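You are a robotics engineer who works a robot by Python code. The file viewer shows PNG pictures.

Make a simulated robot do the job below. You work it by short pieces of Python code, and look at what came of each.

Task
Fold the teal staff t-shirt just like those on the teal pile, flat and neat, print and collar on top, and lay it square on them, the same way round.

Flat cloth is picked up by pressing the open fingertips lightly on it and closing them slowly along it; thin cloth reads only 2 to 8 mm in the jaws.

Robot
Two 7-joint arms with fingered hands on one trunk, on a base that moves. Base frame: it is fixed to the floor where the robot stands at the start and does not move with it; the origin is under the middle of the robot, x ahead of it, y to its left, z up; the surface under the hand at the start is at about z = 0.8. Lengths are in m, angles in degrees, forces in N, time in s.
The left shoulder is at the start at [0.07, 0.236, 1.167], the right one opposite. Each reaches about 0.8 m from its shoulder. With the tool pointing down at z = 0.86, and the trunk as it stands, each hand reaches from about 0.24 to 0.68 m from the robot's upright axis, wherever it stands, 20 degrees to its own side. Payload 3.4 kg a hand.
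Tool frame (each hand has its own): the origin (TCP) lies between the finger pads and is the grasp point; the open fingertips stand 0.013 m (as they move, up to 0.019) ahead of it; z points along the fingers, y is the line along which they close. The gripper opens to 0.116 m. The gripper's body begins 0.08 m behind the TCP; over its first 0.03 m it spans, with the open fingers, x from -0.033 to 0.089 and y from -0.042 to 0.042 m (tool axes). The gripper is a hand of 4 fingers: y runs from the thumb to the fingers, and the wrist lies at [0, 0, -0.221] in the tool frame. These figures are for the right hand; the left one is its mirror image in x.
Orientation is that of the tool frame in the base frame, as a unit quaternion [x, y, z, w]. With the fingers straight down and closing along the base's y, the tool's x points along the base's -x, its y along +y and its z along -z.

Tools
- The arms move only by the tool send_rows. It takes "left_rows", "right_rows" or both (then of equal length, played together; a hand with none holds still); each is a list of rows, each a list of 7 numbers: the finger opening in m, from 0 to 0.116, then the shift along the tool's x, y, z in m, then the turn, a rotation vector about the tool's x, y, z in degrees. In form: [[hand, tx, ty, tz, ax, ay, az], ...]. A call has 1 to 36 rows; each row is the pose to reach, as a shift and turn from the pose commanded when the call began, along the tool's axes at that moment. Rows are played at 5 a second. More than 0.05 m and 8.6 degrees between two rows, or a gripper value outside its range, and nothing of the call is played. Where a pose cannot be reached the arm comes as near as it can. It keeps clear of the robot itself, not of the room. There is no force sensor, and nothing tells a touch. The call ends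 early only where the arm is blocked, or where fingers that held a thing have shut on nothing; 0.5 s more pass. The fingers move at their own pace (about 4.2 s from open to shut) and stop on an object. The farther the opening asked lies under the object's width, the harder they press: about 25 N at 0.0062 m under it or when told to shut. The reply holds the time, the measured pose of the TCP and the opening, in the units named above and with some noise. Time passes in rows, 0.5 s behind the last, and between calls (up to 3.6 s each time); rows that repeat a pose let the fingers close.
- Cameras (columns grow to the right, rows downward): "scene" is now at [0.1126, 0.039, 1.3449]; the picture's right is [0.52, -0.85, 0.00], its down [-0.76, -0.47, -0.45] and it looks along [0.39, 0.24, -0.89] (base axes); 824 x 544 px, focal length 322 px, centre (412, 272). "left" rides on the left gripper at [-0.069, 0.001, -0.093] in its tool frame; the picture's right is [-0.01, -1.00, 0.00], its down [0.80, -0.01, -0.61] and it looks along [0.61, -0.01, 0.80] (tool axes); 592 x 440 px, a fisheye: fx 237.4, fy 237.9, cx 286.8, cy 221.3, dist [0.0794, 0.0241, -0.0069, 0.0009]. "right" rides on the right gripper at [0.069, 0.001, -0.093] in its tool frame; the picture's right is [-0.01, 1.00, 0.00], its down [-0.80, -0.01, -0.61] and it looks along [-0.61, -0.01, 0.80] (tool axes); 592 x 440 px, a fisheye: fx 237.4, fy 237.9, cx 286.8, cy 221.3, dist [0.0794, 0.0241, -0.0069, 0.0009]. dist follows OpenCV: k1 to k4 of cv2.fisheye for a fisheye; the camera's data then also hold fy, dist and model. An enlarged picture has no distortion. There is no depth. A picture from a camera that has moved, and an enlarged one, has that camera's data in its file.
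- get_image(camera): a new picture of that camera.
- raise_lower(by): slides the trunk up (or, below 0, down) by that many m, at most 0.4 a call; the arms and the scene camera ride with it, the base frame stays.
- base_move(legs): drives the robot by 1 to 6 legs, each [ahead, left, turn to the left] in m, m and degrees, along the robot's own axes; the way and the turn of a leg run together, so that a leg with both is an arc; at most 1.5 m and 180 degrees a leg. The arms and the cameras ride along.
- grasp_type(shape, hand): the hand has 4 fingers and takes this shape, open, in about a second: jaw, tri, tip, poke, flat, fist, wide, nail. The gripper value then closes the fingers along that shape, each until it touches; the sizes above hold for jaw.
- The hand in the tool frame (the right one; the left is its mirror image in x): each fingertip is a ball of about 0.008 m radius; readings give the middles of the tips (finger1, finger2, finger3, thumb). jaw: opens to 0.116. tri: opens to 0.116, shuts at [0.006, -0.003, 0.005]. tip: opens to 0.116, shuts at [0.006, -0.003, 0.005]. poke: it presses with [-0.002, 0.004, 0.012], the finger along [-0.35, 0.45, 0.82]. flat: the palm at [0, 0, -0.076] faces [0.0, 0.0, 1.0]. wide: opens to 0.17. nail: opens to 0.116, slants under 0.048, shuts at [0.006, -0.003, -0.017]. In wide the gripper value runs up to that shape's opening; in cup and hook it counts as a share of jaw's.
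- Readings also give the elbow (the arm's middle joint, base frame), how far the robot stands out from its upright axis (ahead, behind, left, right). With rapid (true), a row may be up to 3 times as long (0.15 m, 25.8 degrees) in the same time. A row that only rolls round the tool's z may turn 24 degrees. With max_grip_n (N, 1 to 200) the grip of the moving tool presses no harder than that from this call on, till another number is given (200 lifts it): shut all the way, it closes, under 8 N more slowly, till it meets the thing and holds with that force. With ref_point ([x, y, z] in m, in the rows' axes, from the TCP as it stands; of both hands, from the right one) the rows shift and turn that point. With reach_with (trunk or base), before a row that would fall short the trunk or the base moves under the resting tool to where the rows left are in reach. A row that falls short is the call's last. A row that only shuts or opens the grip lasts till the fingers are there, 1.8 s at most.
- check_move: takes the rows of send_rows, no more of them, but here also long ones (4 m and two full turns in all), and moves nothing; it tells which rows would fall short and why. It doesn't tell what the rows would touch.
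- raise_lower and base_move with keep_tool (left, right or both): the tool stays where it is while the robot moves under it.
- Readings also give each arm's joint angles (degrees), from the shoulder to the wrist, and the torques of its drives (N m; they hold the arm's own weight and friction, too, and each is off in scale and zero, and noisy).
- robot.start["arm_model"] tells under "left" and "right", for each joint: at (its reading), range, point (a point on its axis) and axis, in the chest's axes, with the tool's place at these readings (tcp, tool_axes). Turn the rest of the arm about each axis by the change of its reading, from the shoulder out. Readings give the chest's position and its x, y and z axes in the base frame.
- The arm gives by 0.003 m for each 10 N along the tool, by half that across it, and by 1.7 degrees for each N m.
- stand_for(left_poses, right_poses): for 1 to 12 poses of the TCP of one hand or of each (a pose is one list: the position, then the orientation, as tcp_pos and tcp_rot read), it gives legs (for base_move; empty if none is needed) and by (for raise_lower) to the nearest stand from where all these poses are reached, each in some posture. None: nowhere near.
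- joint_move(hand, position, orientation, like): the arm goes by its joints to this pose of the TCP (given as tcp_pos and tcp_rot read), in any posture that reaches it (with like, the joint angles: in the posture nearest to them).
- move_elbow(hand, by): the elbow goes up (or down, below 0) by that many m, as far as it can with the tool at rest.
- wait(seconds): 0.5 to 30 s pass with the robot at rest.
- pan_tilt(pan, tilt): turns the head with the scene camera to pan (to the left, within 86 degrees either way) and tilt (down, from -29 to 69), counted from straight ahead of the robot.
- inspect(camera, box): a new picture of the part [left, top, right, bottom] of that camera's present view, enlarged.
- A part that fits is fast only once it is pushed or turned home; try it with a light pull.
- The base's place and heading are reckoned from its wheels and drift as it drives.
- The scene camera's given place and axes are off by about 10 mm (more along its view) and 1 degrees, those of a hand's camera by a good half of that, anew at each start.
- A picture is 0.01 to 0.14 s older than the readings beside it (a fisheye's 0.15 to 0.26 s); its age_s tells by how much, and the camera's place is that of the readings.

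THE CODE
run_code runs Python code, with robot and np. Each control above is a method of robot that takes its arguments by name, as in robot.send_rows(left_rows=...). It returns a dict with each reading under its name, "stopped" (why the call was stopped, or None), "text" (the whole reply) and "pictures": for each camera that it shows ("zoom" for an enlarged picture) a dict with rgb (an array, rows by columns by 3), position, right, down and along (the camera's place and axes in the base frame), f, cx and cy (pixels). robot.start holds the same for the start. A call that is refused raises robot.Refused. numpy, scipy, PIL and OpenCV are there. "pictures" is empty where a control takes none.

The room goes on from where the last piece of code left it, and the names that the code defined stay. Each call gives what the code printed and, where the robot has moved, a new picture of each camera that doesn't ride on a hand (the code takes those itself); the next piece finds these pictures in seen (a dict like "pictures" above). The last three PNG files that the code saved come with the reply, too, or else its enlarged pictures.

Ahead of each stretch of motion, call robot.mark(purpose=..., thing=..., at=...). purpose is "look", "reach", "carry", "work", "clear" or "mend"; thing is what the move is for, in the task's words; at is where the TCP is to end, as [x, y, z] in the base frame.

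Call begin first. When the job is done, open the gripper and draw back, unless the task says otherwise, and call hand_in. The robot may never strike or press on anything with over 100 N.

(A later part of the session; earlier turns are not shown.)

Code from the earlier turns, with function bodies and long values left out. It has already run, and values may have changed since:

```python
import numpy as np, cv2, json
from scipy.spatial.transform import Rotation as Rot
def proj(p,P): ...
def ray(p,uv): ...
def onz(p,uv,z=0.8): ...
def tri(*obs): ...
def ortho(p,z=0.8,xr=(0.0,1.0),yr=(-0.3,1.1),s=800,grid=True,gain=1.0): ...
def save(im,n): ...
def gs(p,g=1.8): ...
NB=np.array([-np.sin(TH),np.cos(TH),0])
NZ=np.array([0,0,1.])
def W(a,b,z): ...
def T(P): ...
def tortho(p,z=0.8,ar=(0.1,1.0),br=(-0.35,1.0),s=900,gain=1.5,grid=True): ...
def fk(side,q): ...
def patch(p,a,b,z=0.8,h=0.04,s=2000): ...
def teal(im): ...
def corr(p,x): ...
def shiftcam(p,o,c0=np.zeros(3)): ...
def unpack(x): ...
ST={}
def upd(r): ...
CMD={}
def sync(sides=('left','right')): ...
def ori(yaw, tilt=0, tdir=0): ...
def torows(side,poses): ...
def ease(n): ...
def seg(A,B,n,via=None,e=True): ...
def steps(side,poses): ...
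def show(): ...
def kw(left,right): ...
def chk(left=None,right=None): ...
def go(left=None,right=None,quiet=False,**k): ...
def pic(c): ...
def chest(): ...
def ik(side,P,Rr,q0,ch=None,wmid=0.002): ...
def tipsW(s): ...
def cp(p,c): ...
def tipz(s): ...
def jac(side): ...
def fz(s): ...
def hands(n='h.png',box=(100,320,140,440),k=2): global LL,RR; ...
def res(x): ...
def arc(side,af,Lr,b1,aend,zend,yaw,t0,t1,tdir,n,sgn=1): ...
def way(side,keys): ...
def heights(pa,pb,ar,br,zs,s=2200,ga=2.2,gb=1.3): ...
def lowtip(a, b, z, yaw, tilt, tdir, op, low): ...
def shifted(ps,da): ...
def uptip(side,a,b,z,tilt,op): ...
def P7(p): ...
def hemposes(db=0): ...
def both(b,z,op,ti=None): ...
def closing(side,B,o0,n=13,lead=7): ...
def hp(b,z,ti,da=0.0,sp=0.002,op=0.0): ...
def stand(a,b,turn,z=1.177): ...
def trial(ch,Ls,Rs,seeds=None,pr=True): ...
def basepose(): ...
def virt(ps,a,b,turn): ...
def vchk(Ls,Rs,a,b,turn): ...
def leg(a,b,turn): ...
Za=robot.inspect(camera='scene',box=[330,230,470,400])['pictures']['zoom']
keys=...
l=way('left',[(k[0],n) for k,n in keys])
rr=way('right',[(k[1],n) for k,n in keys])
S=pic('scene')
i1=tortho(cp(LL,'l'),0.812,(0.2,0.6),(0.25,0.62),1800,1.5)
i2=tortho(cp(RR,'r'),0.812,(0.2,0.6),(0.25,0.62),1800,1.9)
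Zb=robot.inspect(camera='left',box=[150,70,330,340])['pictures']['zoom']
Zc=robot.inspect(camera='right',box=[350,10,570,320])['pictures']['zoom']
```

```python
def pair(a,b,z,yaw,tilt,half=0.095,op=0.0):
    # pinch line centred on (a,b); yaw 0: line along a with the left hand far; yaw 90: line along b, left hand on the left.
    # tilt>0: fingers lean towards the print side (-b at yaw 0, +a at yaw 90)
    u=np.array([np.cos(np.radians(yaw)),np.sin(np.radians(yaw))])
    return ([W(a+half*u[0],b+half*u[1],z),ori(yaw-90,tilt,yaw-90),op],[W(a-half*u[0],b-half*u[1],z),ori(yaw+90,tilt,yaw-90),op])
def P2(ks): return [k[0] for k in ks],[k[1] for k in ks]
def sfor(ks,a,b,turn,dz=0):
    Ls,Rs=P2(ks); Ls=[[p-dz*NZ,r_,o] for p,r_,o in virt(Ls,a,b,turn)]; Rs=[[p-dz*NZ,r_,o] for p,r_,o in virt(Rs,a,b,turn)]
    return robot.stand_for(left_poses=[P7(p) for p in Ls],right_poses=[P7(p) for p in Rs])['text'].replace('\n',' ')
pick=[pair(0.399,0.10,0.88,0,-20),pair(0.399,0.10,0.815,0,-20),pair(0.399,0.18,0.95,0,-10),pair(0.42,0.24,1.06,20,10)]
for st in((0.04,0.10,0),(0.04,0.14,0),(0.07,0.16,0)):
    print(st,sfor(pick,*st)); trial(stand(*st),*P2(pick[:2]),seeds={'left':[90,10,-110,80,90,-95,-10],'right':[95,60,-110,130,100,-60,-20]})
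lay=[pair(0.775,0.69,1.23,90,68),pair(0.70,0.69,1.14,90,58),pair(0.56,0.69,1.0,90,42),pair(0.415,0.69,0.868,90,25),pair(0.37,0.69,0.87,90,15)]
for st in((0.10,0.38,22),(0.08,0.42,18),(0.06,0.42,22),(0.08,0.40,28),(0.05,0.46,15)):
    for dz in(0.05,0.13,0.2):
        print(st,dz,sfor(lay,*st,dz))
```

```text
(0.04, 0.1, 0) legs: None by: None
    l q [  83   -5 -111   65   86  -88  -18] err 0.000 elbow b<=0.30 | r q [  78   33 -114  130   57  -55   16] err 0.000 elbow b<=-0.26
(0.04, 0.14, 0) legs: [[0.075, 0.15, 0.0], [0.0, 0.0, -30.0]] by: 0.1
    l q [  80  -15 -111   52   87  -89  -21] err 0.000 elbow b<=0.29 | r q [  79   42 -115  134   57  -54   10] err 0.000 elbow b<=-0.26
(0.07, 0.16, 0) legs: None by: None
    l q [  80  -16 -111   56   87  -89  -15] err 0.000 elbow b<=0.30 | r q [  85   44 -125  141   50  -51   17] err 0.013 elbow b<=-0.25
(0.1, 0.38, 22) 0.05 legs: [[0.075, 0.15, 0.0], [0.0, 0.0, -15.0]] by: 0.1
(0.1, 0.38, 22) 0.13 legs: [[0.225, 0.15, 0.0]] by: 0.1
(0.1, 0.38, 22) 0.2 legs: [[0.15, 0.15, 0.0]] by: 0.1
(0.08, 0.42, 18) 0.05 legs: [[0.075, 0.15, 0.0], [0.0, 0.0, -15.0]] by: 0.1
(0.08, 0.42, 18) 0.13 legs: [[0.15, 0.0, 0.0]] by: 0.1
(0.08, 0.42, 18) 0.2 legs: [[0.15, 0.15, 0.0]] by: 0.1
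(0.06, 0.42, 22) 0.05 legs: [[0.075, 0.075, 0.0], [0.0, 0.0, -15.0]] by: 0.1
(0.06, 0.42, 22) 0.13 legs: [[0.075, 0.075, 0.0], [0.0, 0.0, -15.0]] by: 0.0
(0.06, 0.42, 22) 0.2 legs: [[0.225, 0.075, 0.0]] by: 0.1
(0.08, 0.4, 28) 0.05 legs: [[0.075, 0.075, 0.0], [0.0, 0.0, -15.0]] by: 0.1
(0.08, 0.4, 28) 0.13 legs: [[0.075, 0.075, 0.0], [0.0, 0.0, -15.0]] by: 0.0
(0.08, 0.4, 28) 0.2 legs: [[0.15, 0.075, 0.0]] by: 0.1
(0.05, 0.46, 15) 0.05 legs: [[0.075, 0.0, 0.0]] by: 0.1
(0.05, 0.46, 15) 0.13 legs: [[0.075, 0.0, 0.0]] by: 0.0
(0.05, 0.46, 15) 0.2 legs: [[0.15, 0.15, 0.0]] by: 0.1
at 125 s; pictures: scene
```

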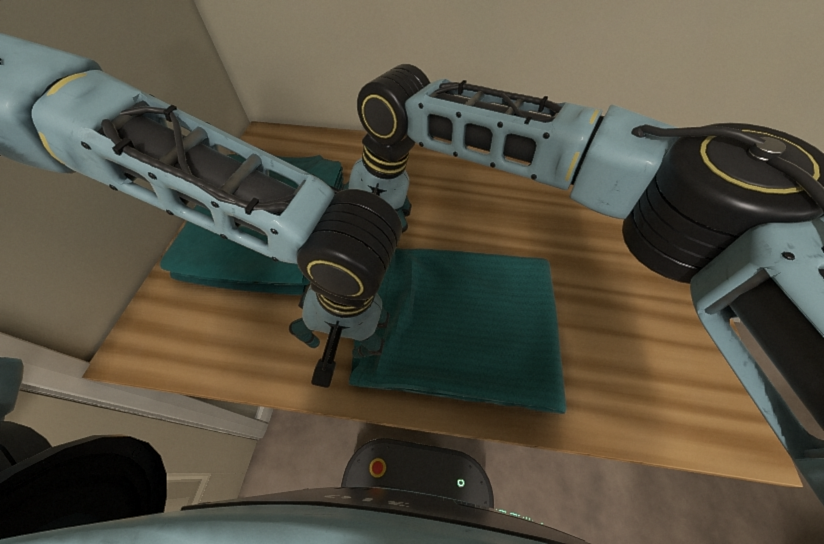

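```python
def feas(side,P,Rr,ch,bmax=0.76):
    # best margin over the elbow circle: reach, shoulder adduction, wrist bend, wall, chest
    c,M=ch; sg=1 if side=='left' else -1
    sh=c+M@np.array([0.0676,0.236*sg,0]); tz=Rr.apply([0,0,1]); w=P-0.221*tz; d=np.linalg.norm(w-sh)
    if d>0.577 or d<0.236: return -9,None
    n=(w-sh)/d; x=(0.275**2-0.305**2+d*d)/(2*d); r=np.sqrt(max(0.275**2-x*x,0))
    e1=np.cross(n,NZ); e1/=np.linalg.norm(e1); e2=np.cross(e1,n); ph=np.radians(np.arange(0,360,10))
    E=sh+x*n+r*(np.cos(ph)[:,None]*e1+np.sin(ph)[:,None]*e2)
    U=(E-sh)@M/0.275; j2=np.degrees(np.arcsin(np.clip(U[:,1]*sg,-1,1))); j6=np.degrees(np.arccos(np.clip((w-E)@tz/0.305,-1,1)))
    j1=np.degrees(np.arctan2(U[:,0],-U[:,2]))
    fa=np.stack([(E+(w-E)*t-c)@M for t in np.linspace(0,1,6)],1)
    q=np.maximum(np.abs(fa-[0.02,0,0.03])-[0.12,0.15,0.17],0); dc=np.linalg.norm(q,axis=2).min(1)
    m=np.minimum.reduce([(j2+22)/10,(114-j6)/10,(dc-0.06)/0.03,(bmax-E@NB)/0.03+1,np.full(len(ph),(0.578-d)/0.015),np.full(len(ph),(d-0.235)/0.02),(E[:,2]-0.88)/0.03,(160-j1)/10,(j1+50)/10])
    i=m.argmax(); return m[i],T(E[i])
out=[]
for a in (0.03,0.06,0.09,0.12,0.15):
  for b in (0.34,0.38,0.42,0.46):
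    for t in (0,8,16,24):
      for z in (1.18,1.25,1.32,1.39):
        ch=stand(a,b,t,z); ms=[]
        for (pa,pz,tls) in ((0.775,1.22,(55,65,75)),(0.60,1.04,(35,50)),(0.415,0.868,(10,20,30)),(0.37,0.875,(0,10,20))):
            ms.append(max(min(feas(s,k[0],k[1],ch)[0] for s,k in zip(('left','right'),pair(pa,0.69,pz,90,tl))) for tl in tls))
        out.append((round(min(ms),2),a,b,t,z,np.round(ms,1)))
out.sort(key=lambda x:-x[0])
for x in out[:25]: print(x)
```

```text
(np.float64(1.93), 0.15, 0.46, 16, 1.39, array([1.9, 2.2, 2. , 2. ]))
(np.float64(1.91), 0.09, 0.38, 24, 1.18, array([2.1, 2.3, 2. , 1.9]))
(np.float64(1.85), 0.12, 0.46, 16, 1.39, array([1.9, 2.2, 2.1, 2.1]))
(np.float64(1.84), 0.09, 0.38, 24, 1.25, array([2.1, 2.2, 1.8, 1.9]))
(np.float64(1.8), 0.12, 0.42, 24, 1.39, array([1.8, 2.4, 2. , 2.1]))
(np.float64(1.78), 0.09, 0.42, 24, 1.39, array([1.8, 2.2, 2.1, 2.2]))
(np.float64(1.77), 0.15, 0.42, 24, 1.39, array([1.8, 2.2, 1.9, 1.9]))
(np.float64(1.76), 0.09, 0.42, 24, 1.18, array([1.8, 1.8, 1.8, 1.8]))
(np.float64(1.76), 0.09, 0.46, 16, 1.39, array([1.8, 2.1, 2.1, 2.2]))
(np.float64(1.75), 0.15, 0.46, 16, 1.32, array([1.7, 2.1, 2.2, 1.8]))
(np.float64(1.73), 0.09, 0.42, 16, 1.18, array([1.8, 2. , 1.8, 1.7]))
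(np.float64(1.72), 0.09, 0.42, 16, 1.25, array([1.9, 2.1, 1.7, 1.7]))
(np.float64(1.71), 0.12, 0.46, 16, 1.32, array([1.7, 2.2, 2.2, 2.1]))
(np.float64(1.7), 0.09, 0.42, 24, 1.32, array([1.7, 2. , 2.5, 2.3]))
(np.float64(1.67), 0.06, 0.46, 16, 1.39, array([1.7, 2.1, 2.1, 2.2]))
(np.float64(1.67), 0.09, 0.38, 24, 1.32, array([2.1, 2.4, 1.7, 1.7]))
(np.float64(1.67), 0.09, 0.46, 16, 1.32, array([1.7, 2.1, 2.2, 2.2]))
(np.float64(1.67), 0.12, 0.42, 24, 1.32, array([1.7, 2.1, 2.4, 2.1]))
(np.float64(1.66), 0.09, 0.42, 24, 1.25, array([1.7, 1.9, 2.3, 1.8]))
(np.float64(1.65), 0.12, 0.38, 24, 1.18, array([2.3, 1.9, 1.7, 1.6]))
(np.float64(1.65), 0.12, 0.42, 24, 1.18, array([1.9, 1.9, 1.6, 1.7]))
(np.float64(1.64), 0.12, 0.38, 24, 1.25, array([2.3, 2.2, 1.7, 1.6]))
(np.float64(1.63), 0.06, 0.42, 16, 1.25, array([1.6, 2.1, 1.8, 1.8]))
(np.float64(1.63), 0.06, 0.46, 16, 1.32, array([1.6, 2.1, 2.2, 2.2]))
(np.float64(1.62), 0.06, 0.46, 16, 1.25, array([1.6, 1.9, 2.2, 2.1]))
at 125 s; pictures: none, as the robot has not moved
```

```python
robot.mark(purpose='reach',thing='folded teal staff t-shirt',at=W(0.494,0.11,0.82).round(3).tolist())
r=upd(robot.base_move(legs=[leg(0.03,0.09,0)])); sync(); show()
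S=pic('scene'); save(tortho(cp(S,'s'),0.81,(0.15,0.65),(-0.0,0.6),1600,2.1),'o.png')
k=pair(0.399,0.105,0.875,0,-16,op=0.045)
l=way('left',[([W(0.335,0.235,0.93),ori(-90,14,90),0.045],3)])
A=l[-1]; l+=seg(A,k[0],12,via=W(0.50,0.27,0.93))
rr=seg(CMD['right'],k[1],15,via=W(0.47,-0.10,0.93))
d=[np.linalg.norm(a[0]-b[0]) for a,b in zip(l,rr)]; print(np.round(d,2),steps('left',l),steps('right',rr))
for a,b in zip(l,rr): print(T(a[0]).round(2),T(b[0]).round(2))
chk(l,rr)
```

```text
t 127.0 stopped None base [0.0004, 0.094, 15.9] chest z 1.176
left tcp [0.3159 0.234  0.9247] err [0. 0. 0.] ang 0.0 open 0.0445 elbow [0.3253 0.4675 1.245 ]
   q [110.0, 36.1, -114.9, 138.3, 93.1, -83.4, 7.9] tau [9.31, -0.85, 6.23, 0.52, 0.05, -0.33, -0.11]
   tips [[-0.0189, 0.0303, 0.0043], [0.019, 0.032, 0.0047], [0.0193, -0.0303, 0.0054], [-0.0181, -0.0298, 0.0047]]
right tcp [0.5141 0.2335 0.9246] err [0. 0. 0.] ang 0.0 open 0.0445 elbow [ 0.3655 -0.0861  1.169 ]
   q [89.0, -6.5, -95.7, 60.7, 97.4, -71.8, -24.2] tau [15.28, -0.02, 2.96, -1.51, 0.06, 0.18, 0.09]
   tips [[0.0191, 0.03, 0.0047], [-0.0193, 0.0296, 0.0054], [-0.0194, -0.0314, 0.0055], [0.019, -0.0303, 0.0049]]
[0.19 0.19 0.19 0.19 0.19 0.19 0.2  0.2  0.2  0.19 0.18 0.18 0.17 0.18 0.19] (np.float64(0.024151372473618968), np.float64(0.211226851851854)) (np.float64(0.033914175093323076), np.float64(0.17692828735239072))
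[0.32 0.23 0.93] [0.51 0.21 0.92]
[0.33 0.23 0.93] [0.51 0.18 0.93]
[0.34 0.24 0.93] [0.5  0.15 0.92]
[0.35 0.24 0.93] [0.49 0.11 0.92]
[0.37 0.24 0.93] [0.48 0.08 0.92]
[0.39 0.24 0.93] [0.46 0.06 0.92]
[0.42 0.24 0.93] [0.45 0.04 0.92]
[0.44 0.23 0.92] [0.43 0.03 0.91]
[0.46 0.22 0.92] [0.41 0.03 0.91]
[0.47 0.2  0.91] [0.39 0.03 0.9 ]
[0.48 0.18 0.9 ] [0.37 0.04 0.9 ]
[0.49 0.16 0.89] [0.35 0.06 0.89]
[0.49 0.14 0.89] [0.33 0.07 0.88]
[0.49 0.12 0.88] [0.32 0.09 0.88]
[0.49 0.1  0.88] [0.3  0.1  0.88]
every row is in reach
left fingertips at the last pose, as now bent (base frame): [[0.434, 0.208, 0.862], [0.471, 0.218, 0.862], [0.454, 0.274, 0.879], [0.419, 0.264, 0.879]]
right fingertips at the last pose, as now bent (base frame): [[0.235, 0.211, 0.878], [0.272, 0.221, 0.878], [0.288, 0.165, 0.861], [0.251, 0.155, 0.862]]
at 127 s; pictures: scene, o.png
```

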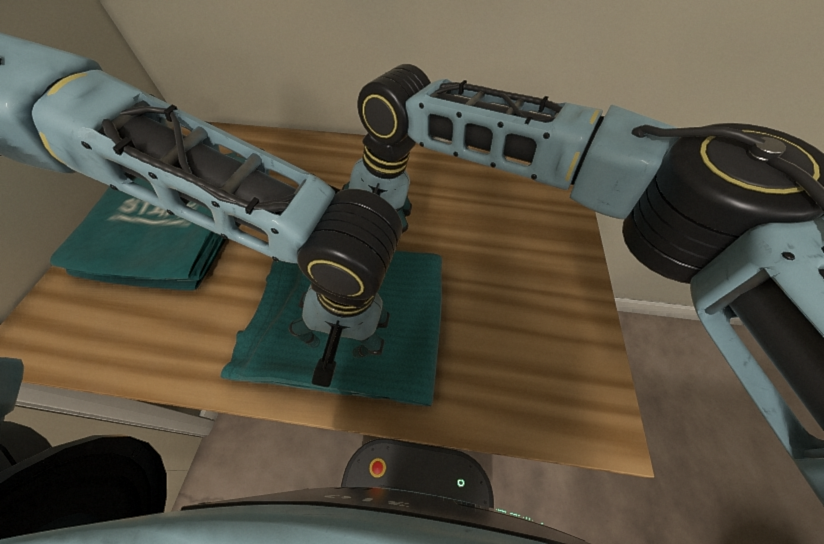

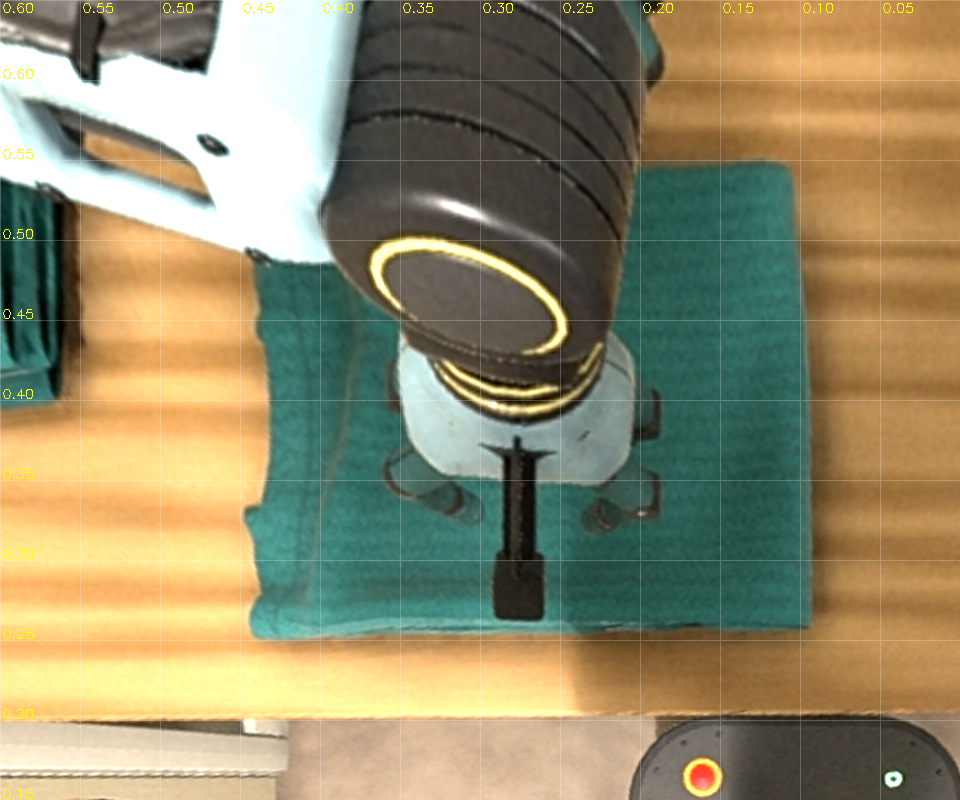

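```python
go(l,rr)
hands(box=(0,440,0,592),k=1.3)
i1=tortho(cp(LL,'l'),0.808,(0.22,0.6),(0.03,0.25),2000,1.4); i2=tortho(cp(RR,'r'),0.808,(0.22,0.6),(0.03,0.25),2000,1.8)
save(np.hstack([i1,i2]),'h2.png')
S=pic('scene'); save(tortho(cp(S,'s'),0.81,(0.15,0.65),(-0.0,0.6),1600,2.1),'o.png')
```

```text
t 131.4 stopped None base [0.0005, 0.0939, 16.0] chest z 1.1748
left tcp [0.4938 0.106  0.8742] err [-0.2  1.  -0.8] ang 0.3 open 0.0445 elbow [0.3724 0.3079 1.19  ]
   q [95.4, 1.6, -112.9, 76.1, 96.0, -84.6, -17.1] tau [12.87, -0.31, 7.78, -0.66, -0.01, -0.34, -0.08]
   tips [[-0.0189, 0.0303, 0.0043], [0.019, 0.032, 0.0047], [0.0193, -0.0303, 0.0054], [-0.0181, -0.0298, 0.0047]]
right tcp [0.3037 0.1063 0.8747] err [-0.3  1.3 -0.3] ang 0.1 open 0.0445 elbow [ 0.3489 -0.25    1.145 ]
   q [84.9, 28.1, -104.2, 131.1, 71.1, -65.3, 15.9] tau [10.17, 0.25, 3.02, -0.34, -0.12, 0.25, 0.15]
   tips [[0.0191, 0.03, 0.0047], [-0.0193, 0.0296, 0.0054], [-0.0194, -0.0314, 0.0055], [0.019, -0.0303, 0.0049]]
at 131 s; pictures: scene, h.png, h2.png, o.png
```

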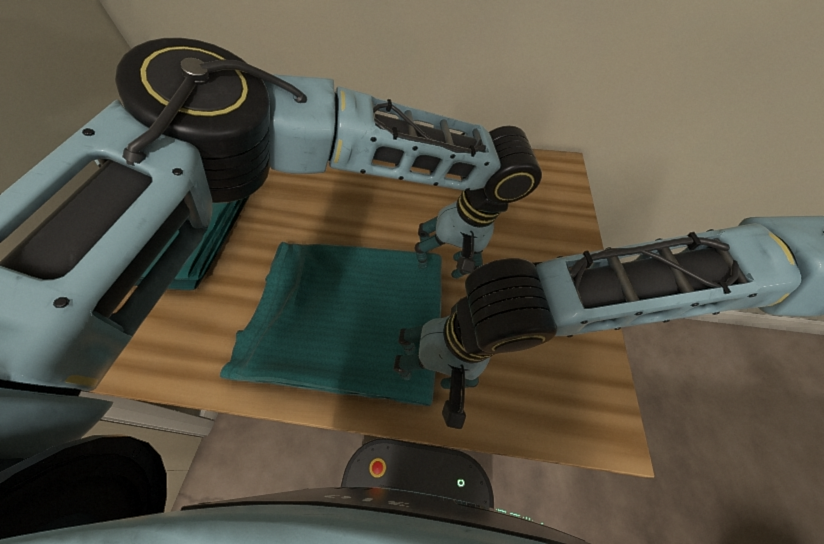

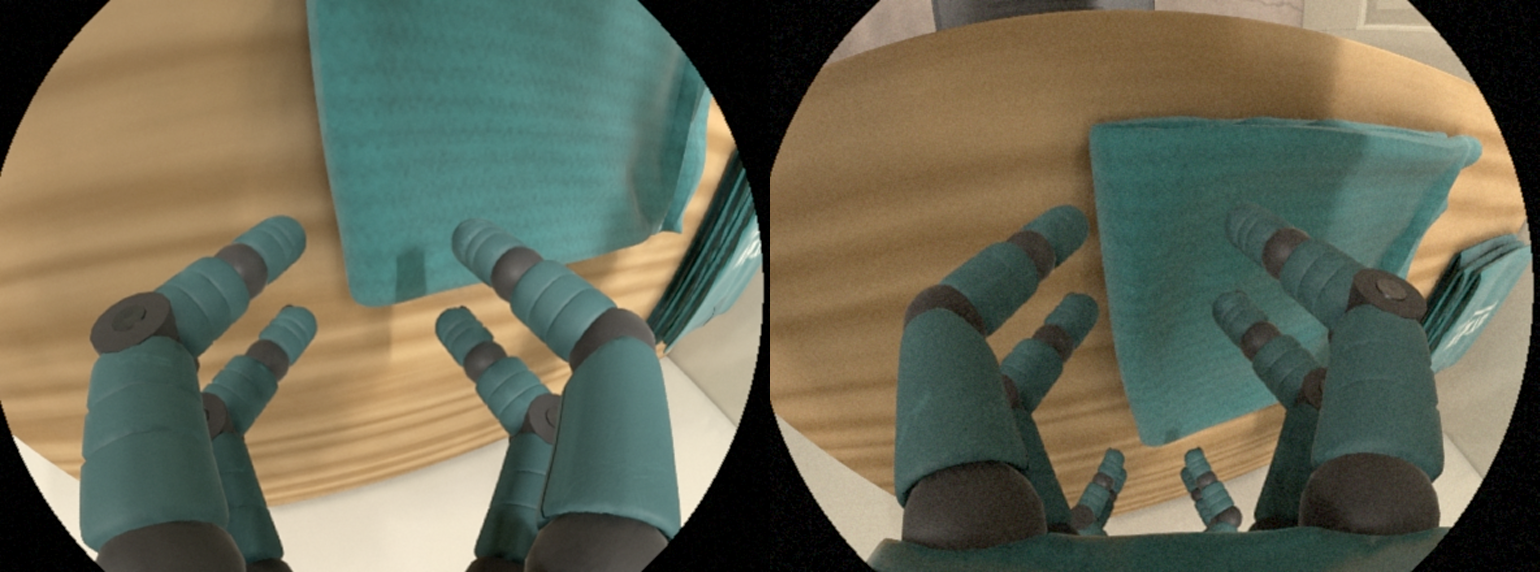

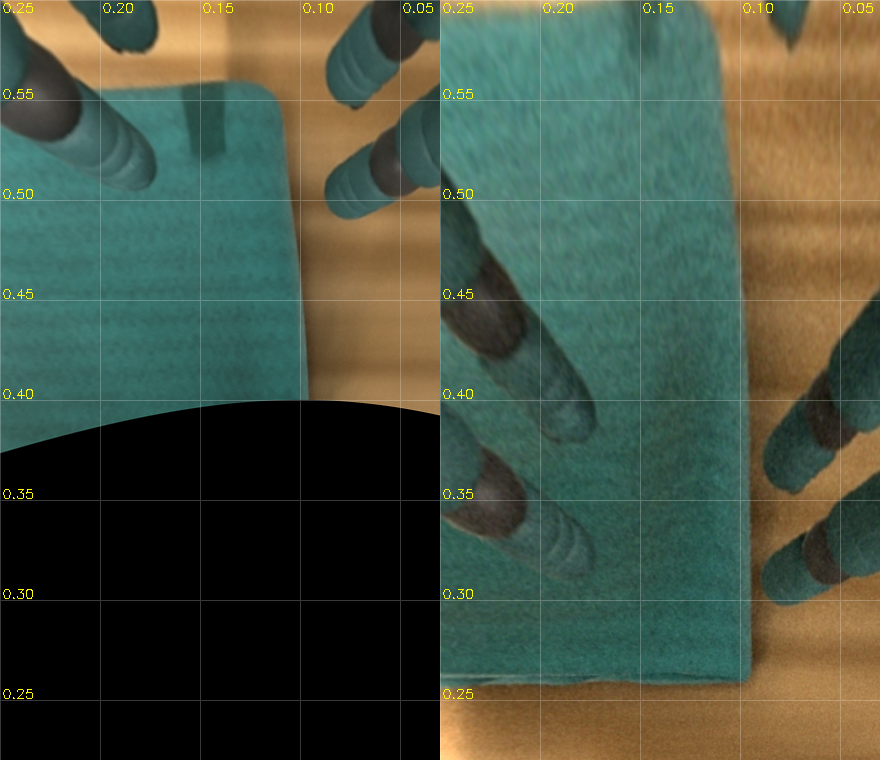

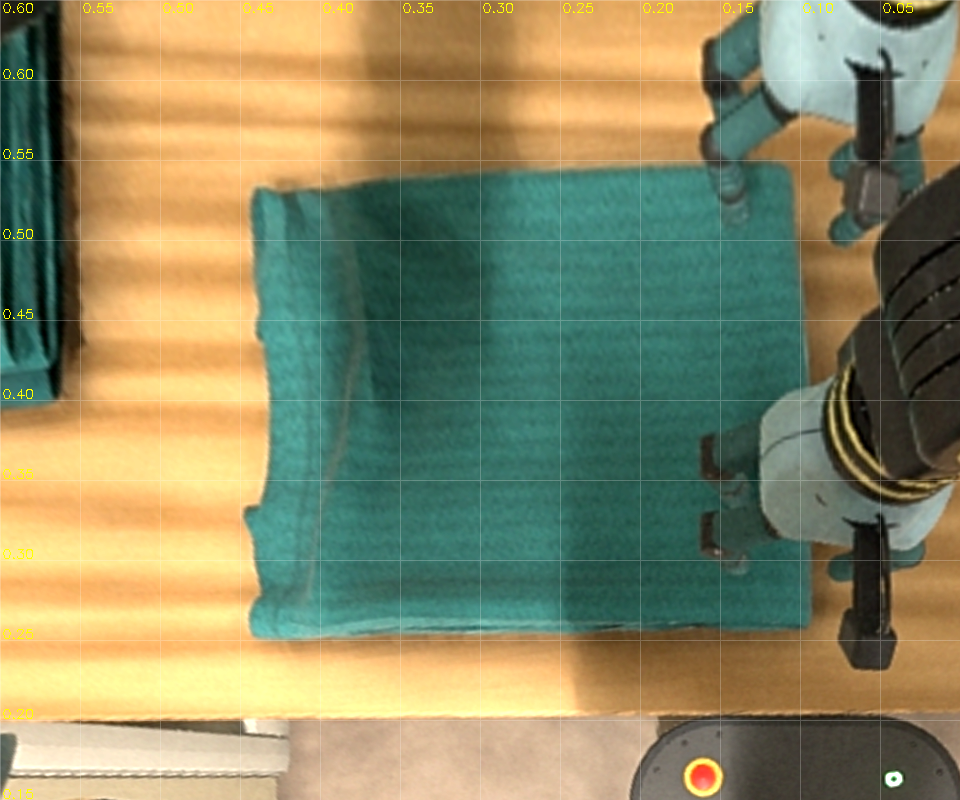

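```python
def fp(b,z,op,ti=18):
    return lowtip(0.491,b+0.004,z,-90,ti,90,op,+1),lowtip(0.304,b,z,90,ti,90,op,-1)
k0=fp(0.083,0.82,0.038); k1=fp(0.085,0.8082,0.038)
l=way('left',[(k0[0],4),(k1[0],3)]); rr=way('right',[(k0[1],4),(k1[1],3)])
if 'every row' in chk(l,rr):
    go(l,rr); print([T(tipsW(s)) for s in('left','right')])
hands(box=(60,380,150,480),k=2)
```

```text
every row is in reach
left fingertips at the last pose, as now bent (base frame): [[0.429, 0.216, 0.807], [0.466, 0.226, 0.807], [0.449, 0.281, 0.825], [0.414, 0.271, 0.825]]
right fingertips at the last pose, as now bent (base frame): [[0.234, 0.215, 0.825], [0.271, 0.225, 0.825], [0.287, 0.17, 0.806], [0.25, 0.16, 0.807]]
t 133.3 stopped None base [0.0005, 0.0939, 15.9] chest z 1.1768
left tcp [0.491  0.1134 0.8221] err [-0.   0.1  1.3] ang 0.4 open 0.0378 elbow [0.3718 0.2987 1.16  ]
   q [89.2, -0.5, -116.5, 72.1, 91.8, -81.4, -16.8] tau [10.2, -1.26, 5.42, -0.36, 0.22, -0.26, -0.14]
   tips [[-0.0189, 0.0259, 0.0043], [0.0192, 0.0258, 0.005], [0.0192, -0.0276, 0.0044], [-0.018, -0.027, 0.005]]
right tcp [0.3039 0.1093 0.8221] err [-0.1  0.   1.3] ang 0.2 open 0.0374 elbow [ 0.3443 -0.2476  1.118 ]
   q [78.8, 27.5, -110.4, 126.6, 61.1, -58.9, 15.5] tau [9.54, -0.03, 1.94, -0.15, 0.12, 0.22, 0.1]
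   tips [[0.0189, 0.0269, 0.0048], [-0.0184, 0.0263, 0.0056], [-0.0185, -0.0275, 0.0054], [0.0193, -0.0264, 0.0051]]
[array([[0.4721, 0.09  , 0.81  ],
       [0.5103, 0.0904, 0.8096],
       [0.5101, 0.141 , 0.8265],
       [0.4729, 0.1406, 0.8255]]), array([[0.285 , 0.1364, 0.8258],
       [0.3223, 0.136 , 0.8249],
       [0.3224, 0.0848, 0.8086],
       [0.2846, 0.0858, 0.8091]])]
at 133 s; pictures: scene, h.png
```

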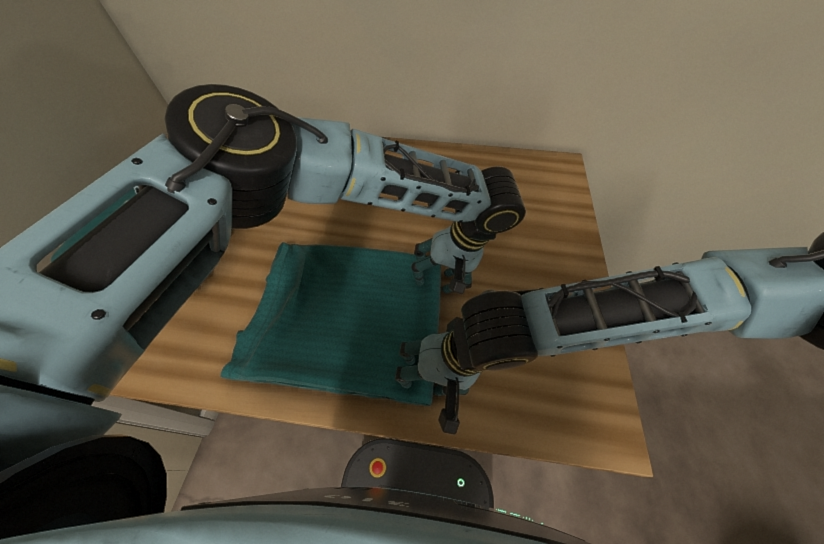

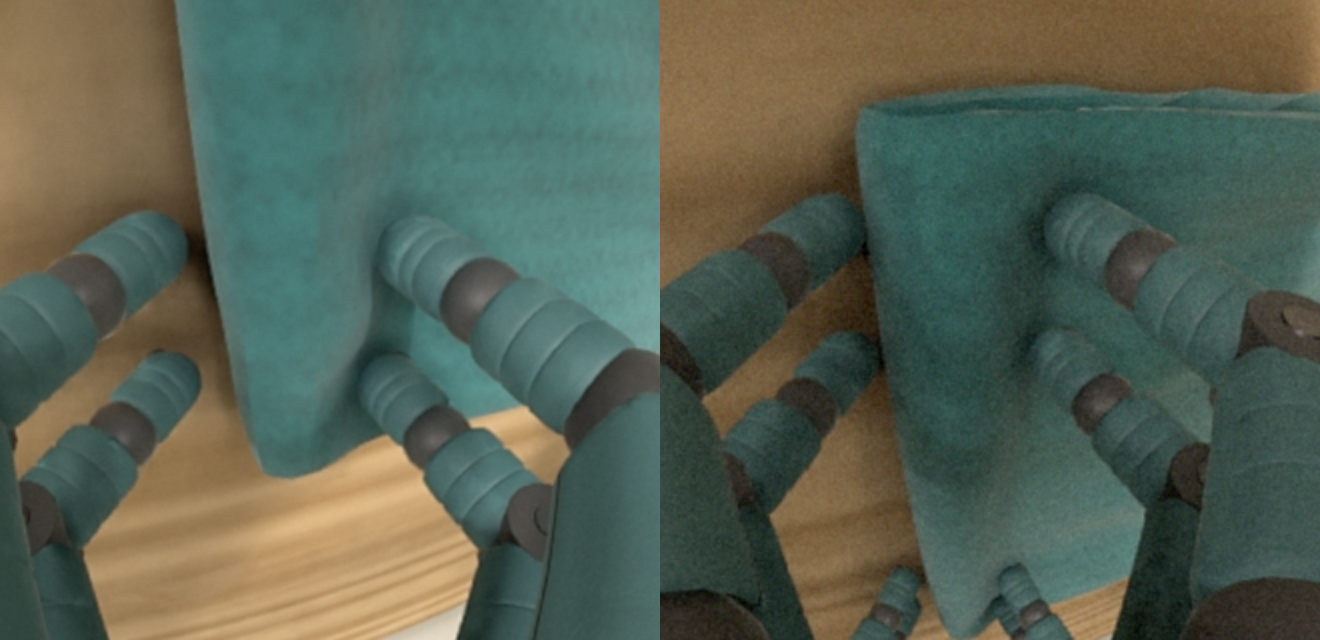

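```python
show()
n=12; l=[]; rr=[]
for i in range(1,n+1):
    t=i/n; op=0.038*(1-t)
    l.append(lowtip(0.491,0.089+0.019*min(1,t*1.3),0.8085+0.002*t,-90,18,90,op,+1)); rr.append(lowtip(0.304,0.085+0.016*min(1,t*1.3),0.8085+0.002*t,90,18,90,op,-1))
l[-1][2]=0.0; rr[-1][2]=0.0; l+=[l[-1]]; rr+=[rr[-1]]
go(l,rr,max_grip_n=22)
hands(box=(40,400,130,480),k=2)
S=pic('scene'); save(tortho(cp(S,'s'),0.81,(0.15,0.65),(-0.0,0.6),1600,2.1),'o.png')
```

```text
t 133.3 stopped None base [0.0005, 0.0939, 15.9] chest z 1.1768
left tcp [0.491  0.1134 0.8221] err [-0.   0.1  1.3] ang 0.4 open 0.0378 elbow [0.3718 0.2987 1.16  ]
   q [89.2, -0.5, -116.5, 72.1, 91.8, -81.4, -16.8] tau [10.2, -1.26, 5.42, -0.36, 0.22, -0.26, -0.14]
   tips [[-0.0189, 0.0259, 0.0043], [0.0192, 0.0258, 0.005], [0.0192, -0.0276, 0.0044], [-0.018, -0.027, 0.005]]
right tcp [0.3039 0.1093 0.8221] err [-0.1  0.   1.3] ang 0.2 open 0.0374 elbow [ 0.3443 -0.2476  1.118 ]
   q [78.8, 27.5, -110.4, 126.6, 61.1, -58.9, 15.5] tau [9.54, -0.03, 1.94, -0.15, 0.12, 0.22, 0.1]
   tips [[0.0189, 0.0269, 0.0048], [-0.0184, 0.0263, 0.0056], [-0.0185, -0.0275, 0.0054], [0.0193, -0.0264, 0.0051]]
t 137.3 stopped None base [0.0005, 0.0939, 16.0] chest z 1.1766
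left tcp [0.4907 0.1165 0.8169] err [-0.3  1.8  1.1] ang 0.3 open 0.0134 elbow [0.3718 0.2987 1.157 ]
   q [88.6, -0.5, -116.8, 71.7, 91.3, -81.2, -16.9] tau [10.65, -1.79, 6.69, -0.36, 0.25, 0.51, -0.12]
   tips [[-0.019, 0.0091, 0.0019], [0.0186, 0.0088, 0.0019], [0.0187, -0.0106, 0.0034], [-0.0184, -0.011, 0.0026]]
right tcp [0.3038 0.1101 0.8174] err [-0.2  2.4  1.6] ang 0.2 open 0.0144 elbow [ 0.3441 -0.2486  1.115 ]
   q [78.2, 27.6, -110.9, 126.2, 60.2, -58.3, 15.4] tau [8.9, 1.48, 0.85, 0.08, 0.21, -0.27, 0.1]
   tips [[0.0196, 0.0086, 0.0015], [-0.0197, 0.011, 0.0031], [-0.0189, -0.01, 0.0022], [0.0187, -0.0096, 0.0021]]
at 137 s; pictures: scene, h.png, o.png
```

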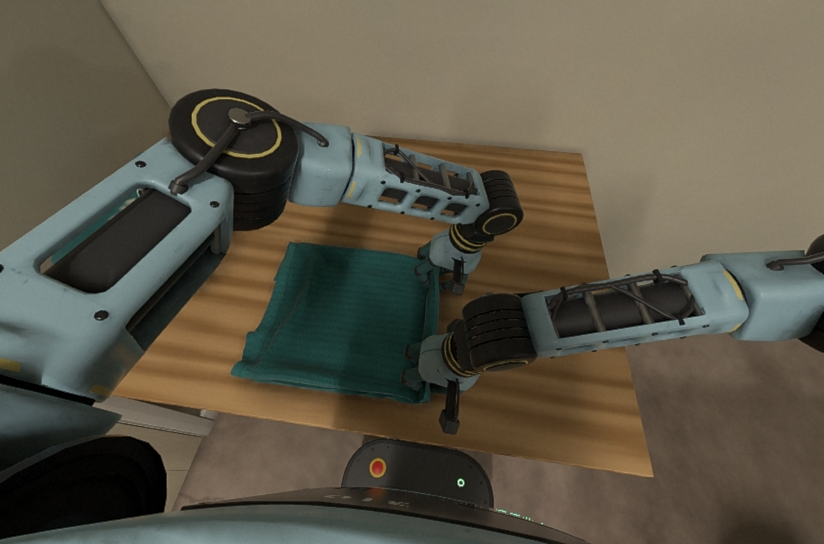

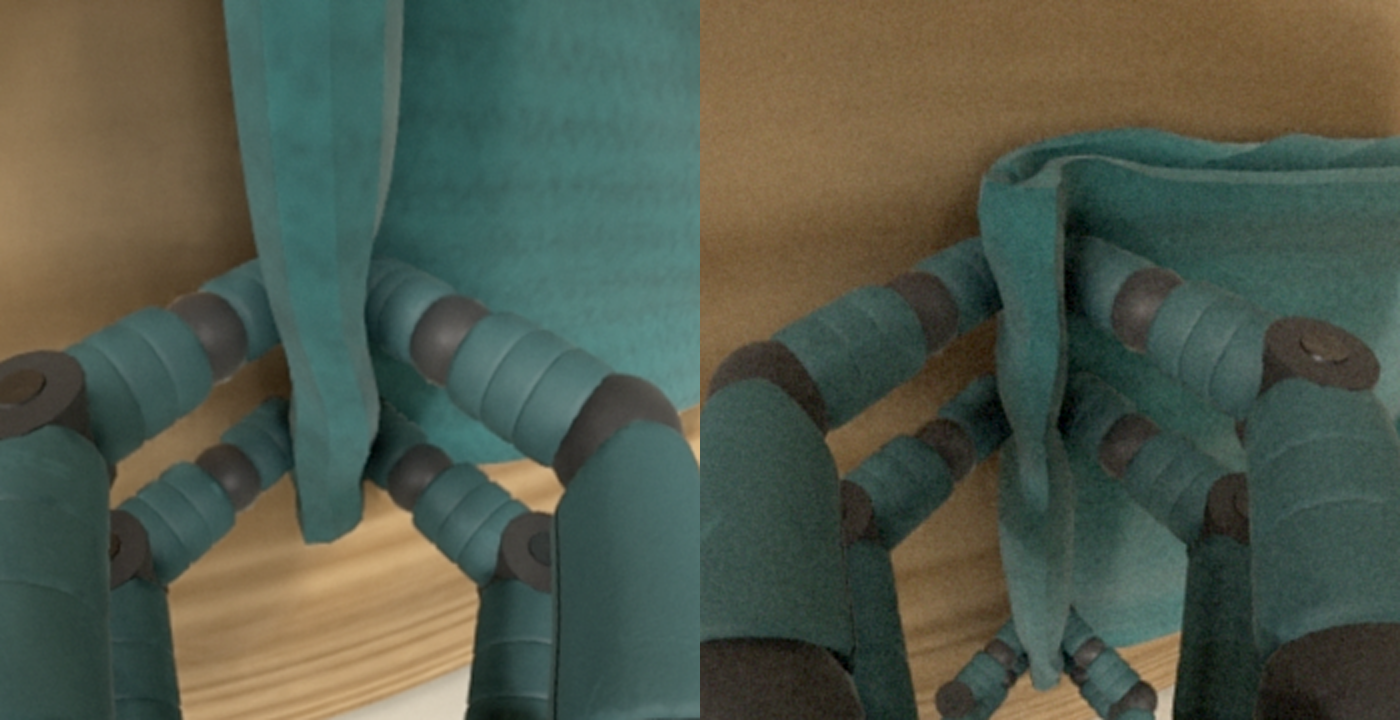

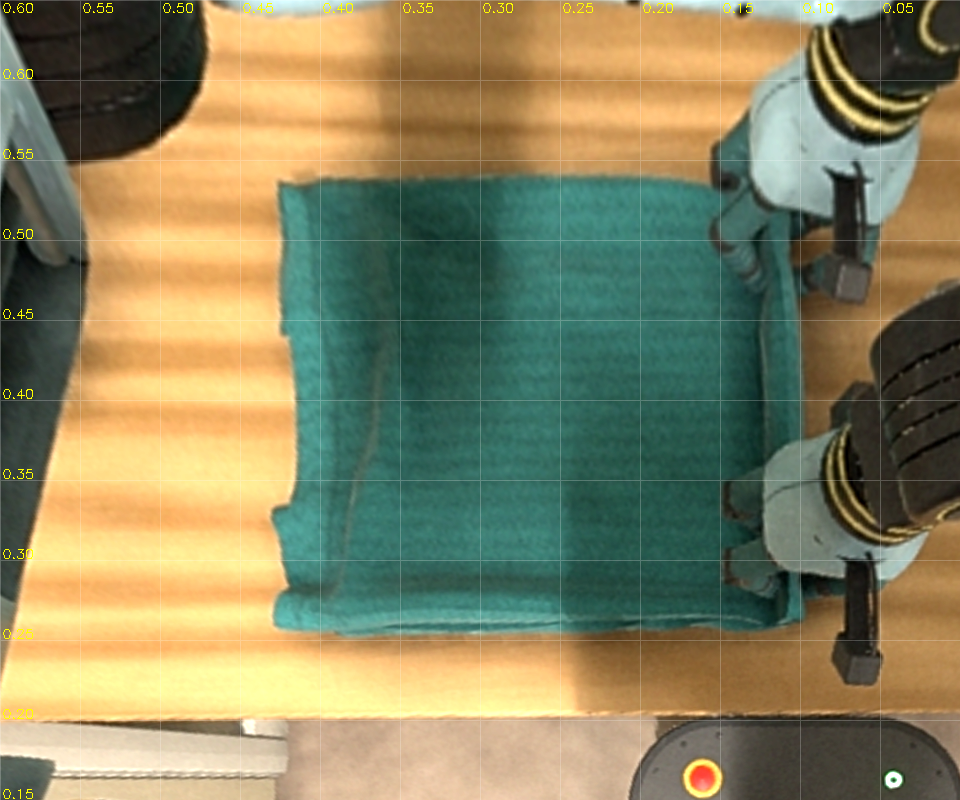

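```python
robot.mark(purpose='carry',thing='folded teal staff t-shirt',at=W(0.415,0.785,0.868).round(3).tolist())
HALF=0.0945
def ppath(keys,n,e=True):
    keys=np.array(keys,float); m=len(keys)-1; out=[]
    from scipy.interpolate import make_interp_spline
    sp=make_interp_spline(np.linspace(0,1,m+1),keys,k=min(2,m))
    for t in (ease(n) if e else np.arange(1,n+1)/n):
        a,b,z,yaw,tl=sp(min(t,1)); out.append(pair(a,b,z,yaw,tl,HALF))
    return P2(out)
l,rr=ppath([(0.3975,0.111,0.816,2,-18),(0.40,0.15,0.92,3,-10),(0.41,0.21,1.0,5,0)],10)
print(steps('left',l),steps('right',rr))
if 'every row' in chk(l,rr):
    go(l,rr)
    if ST['left_opening']>0.004 and ST['right_opening']>0.004 and not ST['stopped']:
        r=upd(robot.raise_lower(by=0.21)); sync(); show()
hands(box=(0,440,0,592),k=1.3)
```

```text
(np.float64(0.0270743442977801), np.float64(2.377661137992944)) (np.float64(0.02657206071465072), np.float64(2.3776611379929475))
every row is in reach
left fingertips at the last pose, as now bent (base frame): [[0.408, 0.336, 0.998], [0.443, 0.35, 0.998], [0.436, 0.369, 0.997], [0.402, 0.355, 0.997]]
right fingertips at the last pose, as now bent (base frame): [[0.225, 0.285, 0.998], [0.26, 0.3, 0.997], [0.268, 0.281, 0.998], [0.232, 0.267, 0.998]]
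t 140.8 stopped None base [0.0005, 0.0939, 16.0] chest z 1.1765
left tcp [0.5043 0.2195 0.9996] err [ 0.1  1.3 -0.4] ang 0.2 open 0.0131 elbow [0.3262 0.4672 1.243 ]
   q [107.9, 36.5, -103.9, 98.9, 103.6, -85.0, -24.7] tau [12.07, -1.53, 9.41, -1.68, -0.14, 0.1, -0.04]
   tips [[-0.019, 0.0091, 0.0019], [0.0186, 0.0088, 0.0019], [0.0187, -0.0106, 0.0034], [-0.018, -0.0103, 0.002]]
right tcp [0.3157 0.203  0.9996] err [-0.2  1.2 -0.4] ang 0.1 open 0.0141 elbow [ 0.3651 -0.0984  1.218 ]
   q [98.6, -3.8, -87.7, 101.5, 98.6, -89.9, 10.3] tau [11.94, 1.81, 3.48, -1.51, 0.26, 0.04, 0.13]
   tips [[0.0196, 0.0086, 0.0015], [-0.0186, 0.0101, 0.0022], [-0.0188, -0.0102, 0.003], [0.0187, -0.0096, 0.0021]]
t 143.9 stopped None base [0.0005, 0.0939, 16.0] chest z 1.3859
left tcp [0.5046 0.2191 1.2086] err [0. 0. 0.] ang 0.0 open 0.0131 elbow [0.326  0.4663 1.454 ]
   q [108.6, 36.3, -104.8, 98.8, 104.1, -84.4, -24.8] tau [12.56, -1.56, 9.38, -1.9, -0.11, 0.04, -0.08]
   tips [[-0.019, 0.0091, 0.0019], [0.0186, 0.0088, 0.0019], [0.0187, -0.0106, 0.0034], [-0.018, -0.0103, 0.002]]
right tcp [0.3155 0.2031 1.209 ] err [0. 0. 0.] ang 0.0 open 0.0141 elbow [ 0.3641 -0.0981  1.431 ]
   q [99.3, -3.8, -88.2, 101.6, 99.2, -89.2, 10.3] tau [11.86, 1.86, 3.95, -1.85, 0.35, 0.03, 0.09]
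   tips [[0.0196, 0.0086, 0.0015], [-0.0186, 0.0101, 0.0022], [-0.0188, -0.0102, 0.003], [0.0187, -0.0096, 0.0021]]
at 144 s; pictures: scene, h.png
```

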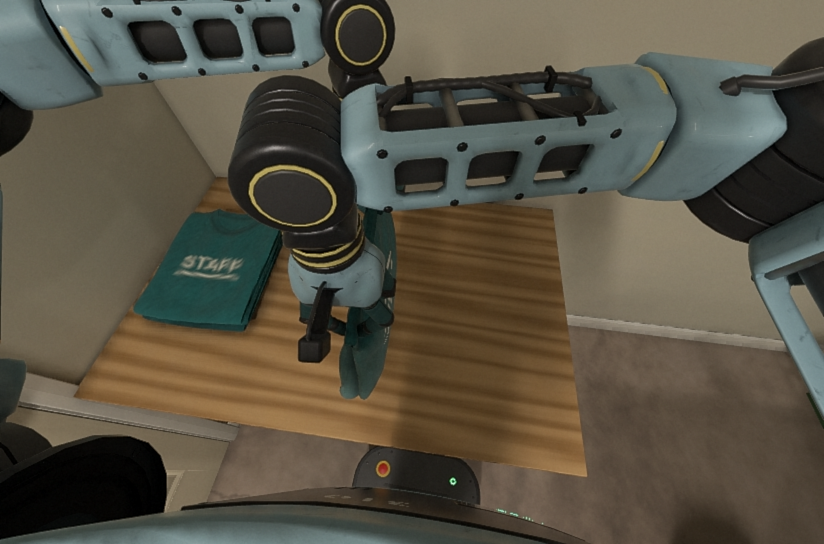

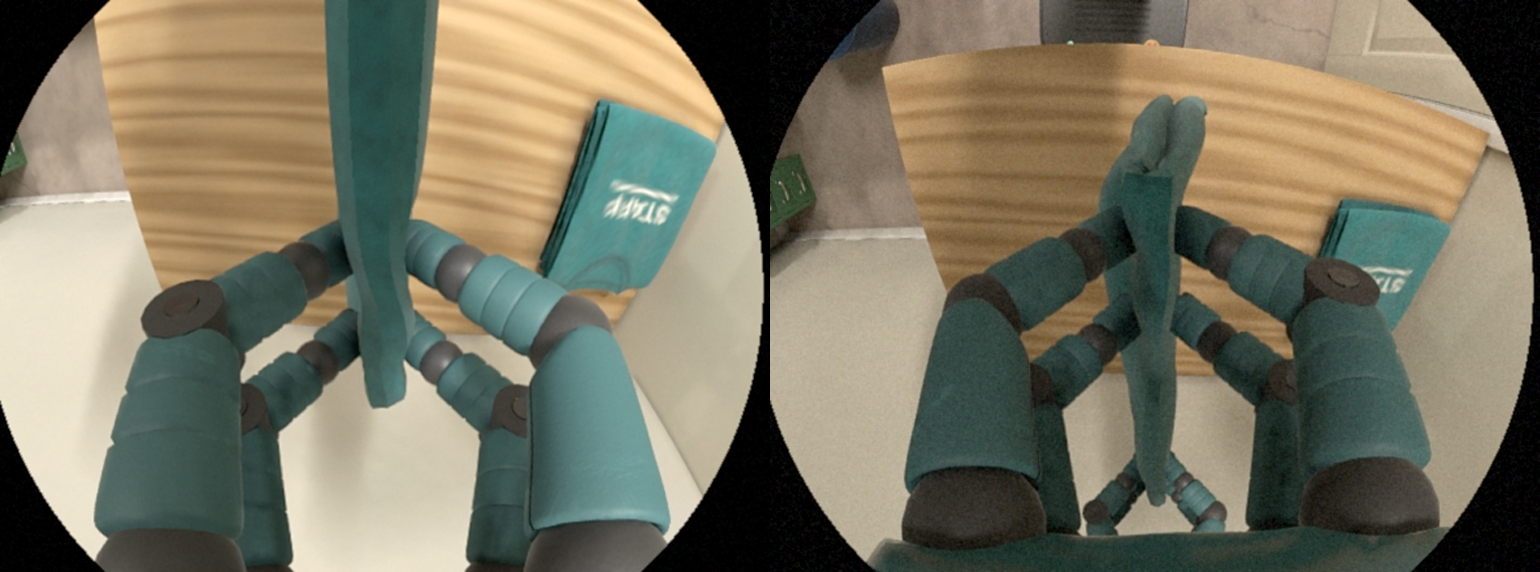

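```python
l,rr=ppath([(0.41,0.211,1.209,5,0),(0.51,0.16,1.225,35,24),(0.607,0.09,1.232,66,50)],16)
print(steps('left',l),steps('right',rr))
if 'every row' in chk(l,rr):
    go(l,rr)
    def elbow_at(st):
        p0,h0=basepose(); e=np.array(ST['left_elbow'])-p0
        return T(W(st[0],st[1],0)+Rot.from_euler('z',16.3+st[2]-h0,degrees=True).apply(e))
    print('elbow at pile stand',elbow_at((0.09,0.42,24)))
    q=np.array(ST['left_joint angles']); ch=chest(); print(feas('left',CMD['left'][0],CMD['left'][1],ch,bmax=0.36))
```

```text
(np.float64(0.012206956587001695), np.float64(6.289035471224945)) (np.float64(0.026170676200384702), np.float64(6.289035471224945))
every row is in reach
left fingertips at the last pose, as now bent (base frame): [[0.574, 0.33, 1.24], [0.579, 0.368, 1.24], [0.567, 0.369, 1.224], [0.562, 0.333, 1.225]]
right fingertips at the last pose, as now bent (base frame): [[0.538, 0.144, 1.225], [0.544, 0.182, 1.223], [0.556, 0.18, 1.239], [0.55, 0.143, 1.239]]
t 148.9 stopped None base [0.0005, 0.0939, 16.0] chest z 1.3851
left tcp [0.6447 0.1764 1.2335] err [-0.7  0.1  1.5] ang 0.3 open 0.0125 elbow [0.3142 0.4937 1.423 ]
   q [102.1, 43.2, -105.7, 105.7, 55.4, -44.6, 57.5] tau [12.88, -0.43, 10.21, -0.87, -0.72, 0.26, -0.01]
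   tips [[-0.0191, 0.0093, 0.0032], [0.019, 0.0092, 0.0029], [0.0192, -0.0106, 0.0033], [-0.018, -0.0103, 0.002]]
right tcp [0.5689 0.0029 1.2325] err [ 0.3 -0.8  0.5] ang 0.3 open 0.0138 elbow [ 0.3446 -0.2039  1.489 ]
   q [115.4, 17.7, -115.9, 109.5, 61.1, -86.7, -62.0] tau [14.2, 1.63, 2.82, -2.73, -0.75, -0.53, 0.08]
   tips [[0.0196, 0.0084, 0.0021], [-0.0186, 0.0101, 0.0022], [-0.0188, -0.0102, 0.003], [0.0187, -0.0096, 0.0021]]
elbow at pile stand [0.1858 0.9062 1.423 ]
(np.float64(2.1375689706808156), array([0.2876, 0.3259, 1.5868]))
at 149 s; pictures: scene
```

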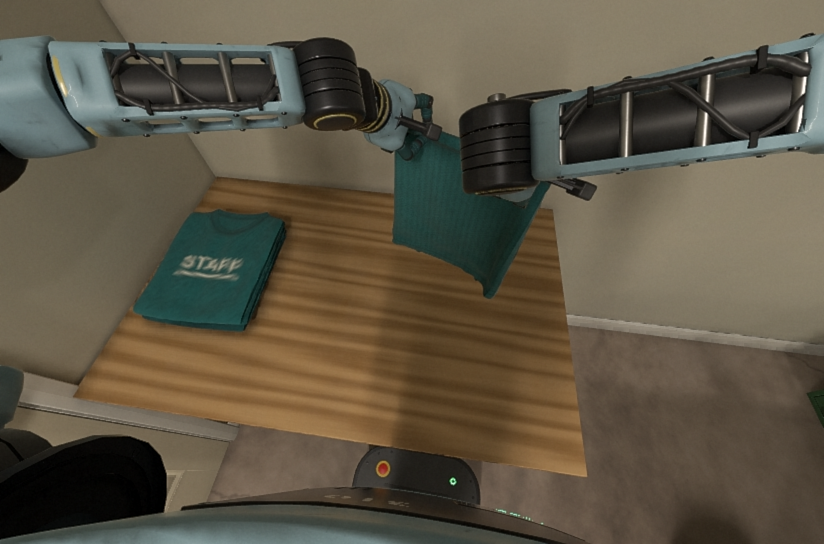

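```python
SP=pic('scene'); ZP=robot.inspect(camera='scene',box=[110,185,310,345])['pictures']['zoom']
r=upd(robot.move_elbow(hand='left',by=-0.24)); show(); print('elbow at pile stand',elbow_at((0.09,0.42,24)))
save(tortho(cp(ZP,'s'),0.85,(0.35,0.82),(0.5,0.9),2000,2.2),'p.png')
save(tortho(cp(SP,'s'),0.801,(0.15,1.0),(-0.3,1.0),900,1.8),'o.png')
Zq=robot.inspect(camera='scene',box=[370,120,570,310])['pictures']['zoom']; save(gs(Zq,2.6),'z1.png')
```

```text
t 152.3 stopped None base [0.0005, 0.0939, 16.0] chest z 1.3861
left tcp [0.6444 0.1758 1.2336] err [-1.  -0.5  1.6] ang 0.1 open 0.0125 elbow [0.2814 0.3637 1.184 ]
   q [36.4, 9.8, -21.5, 105.6, 21.4, -84.4, 6.7] tau [11.88, -1.52, 4.18, 6.56, -0.53, 0.98, 0.05]
   tips [[-0.0191, 0.0093, 0.0032], [0.019, 0.0092, 0.0029], [0.0192, -0.0106, 0.0033], [-0.018, -0.0103, 0.002]]
right tcp [0.5686 0.0027 1.2326] err [ 0.1 -1.   0.6] ang 0.3 open 0.0138 elbow [ 0.3446 -0.2039  1.489 ]
   q [115.1, 17.7, -115.8, 109.5, 60.8, -86.9, -61.9] tau [13.81, 1.99, 2.65, -2.71, -0.94, -0.4, 0.06]
   tips [[0.0196, 0.0084, 0.0021], [-0.0186, 0.0101, 0.0022], [-0.0188, -0.0102, 0.003], [0.0187, -0.0096, 0.0021]]
elbow at pile stand [0.2094 0.7743 1.184 ]
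at 153 s; pictures: scene, p.png, o.png, z1.png
```

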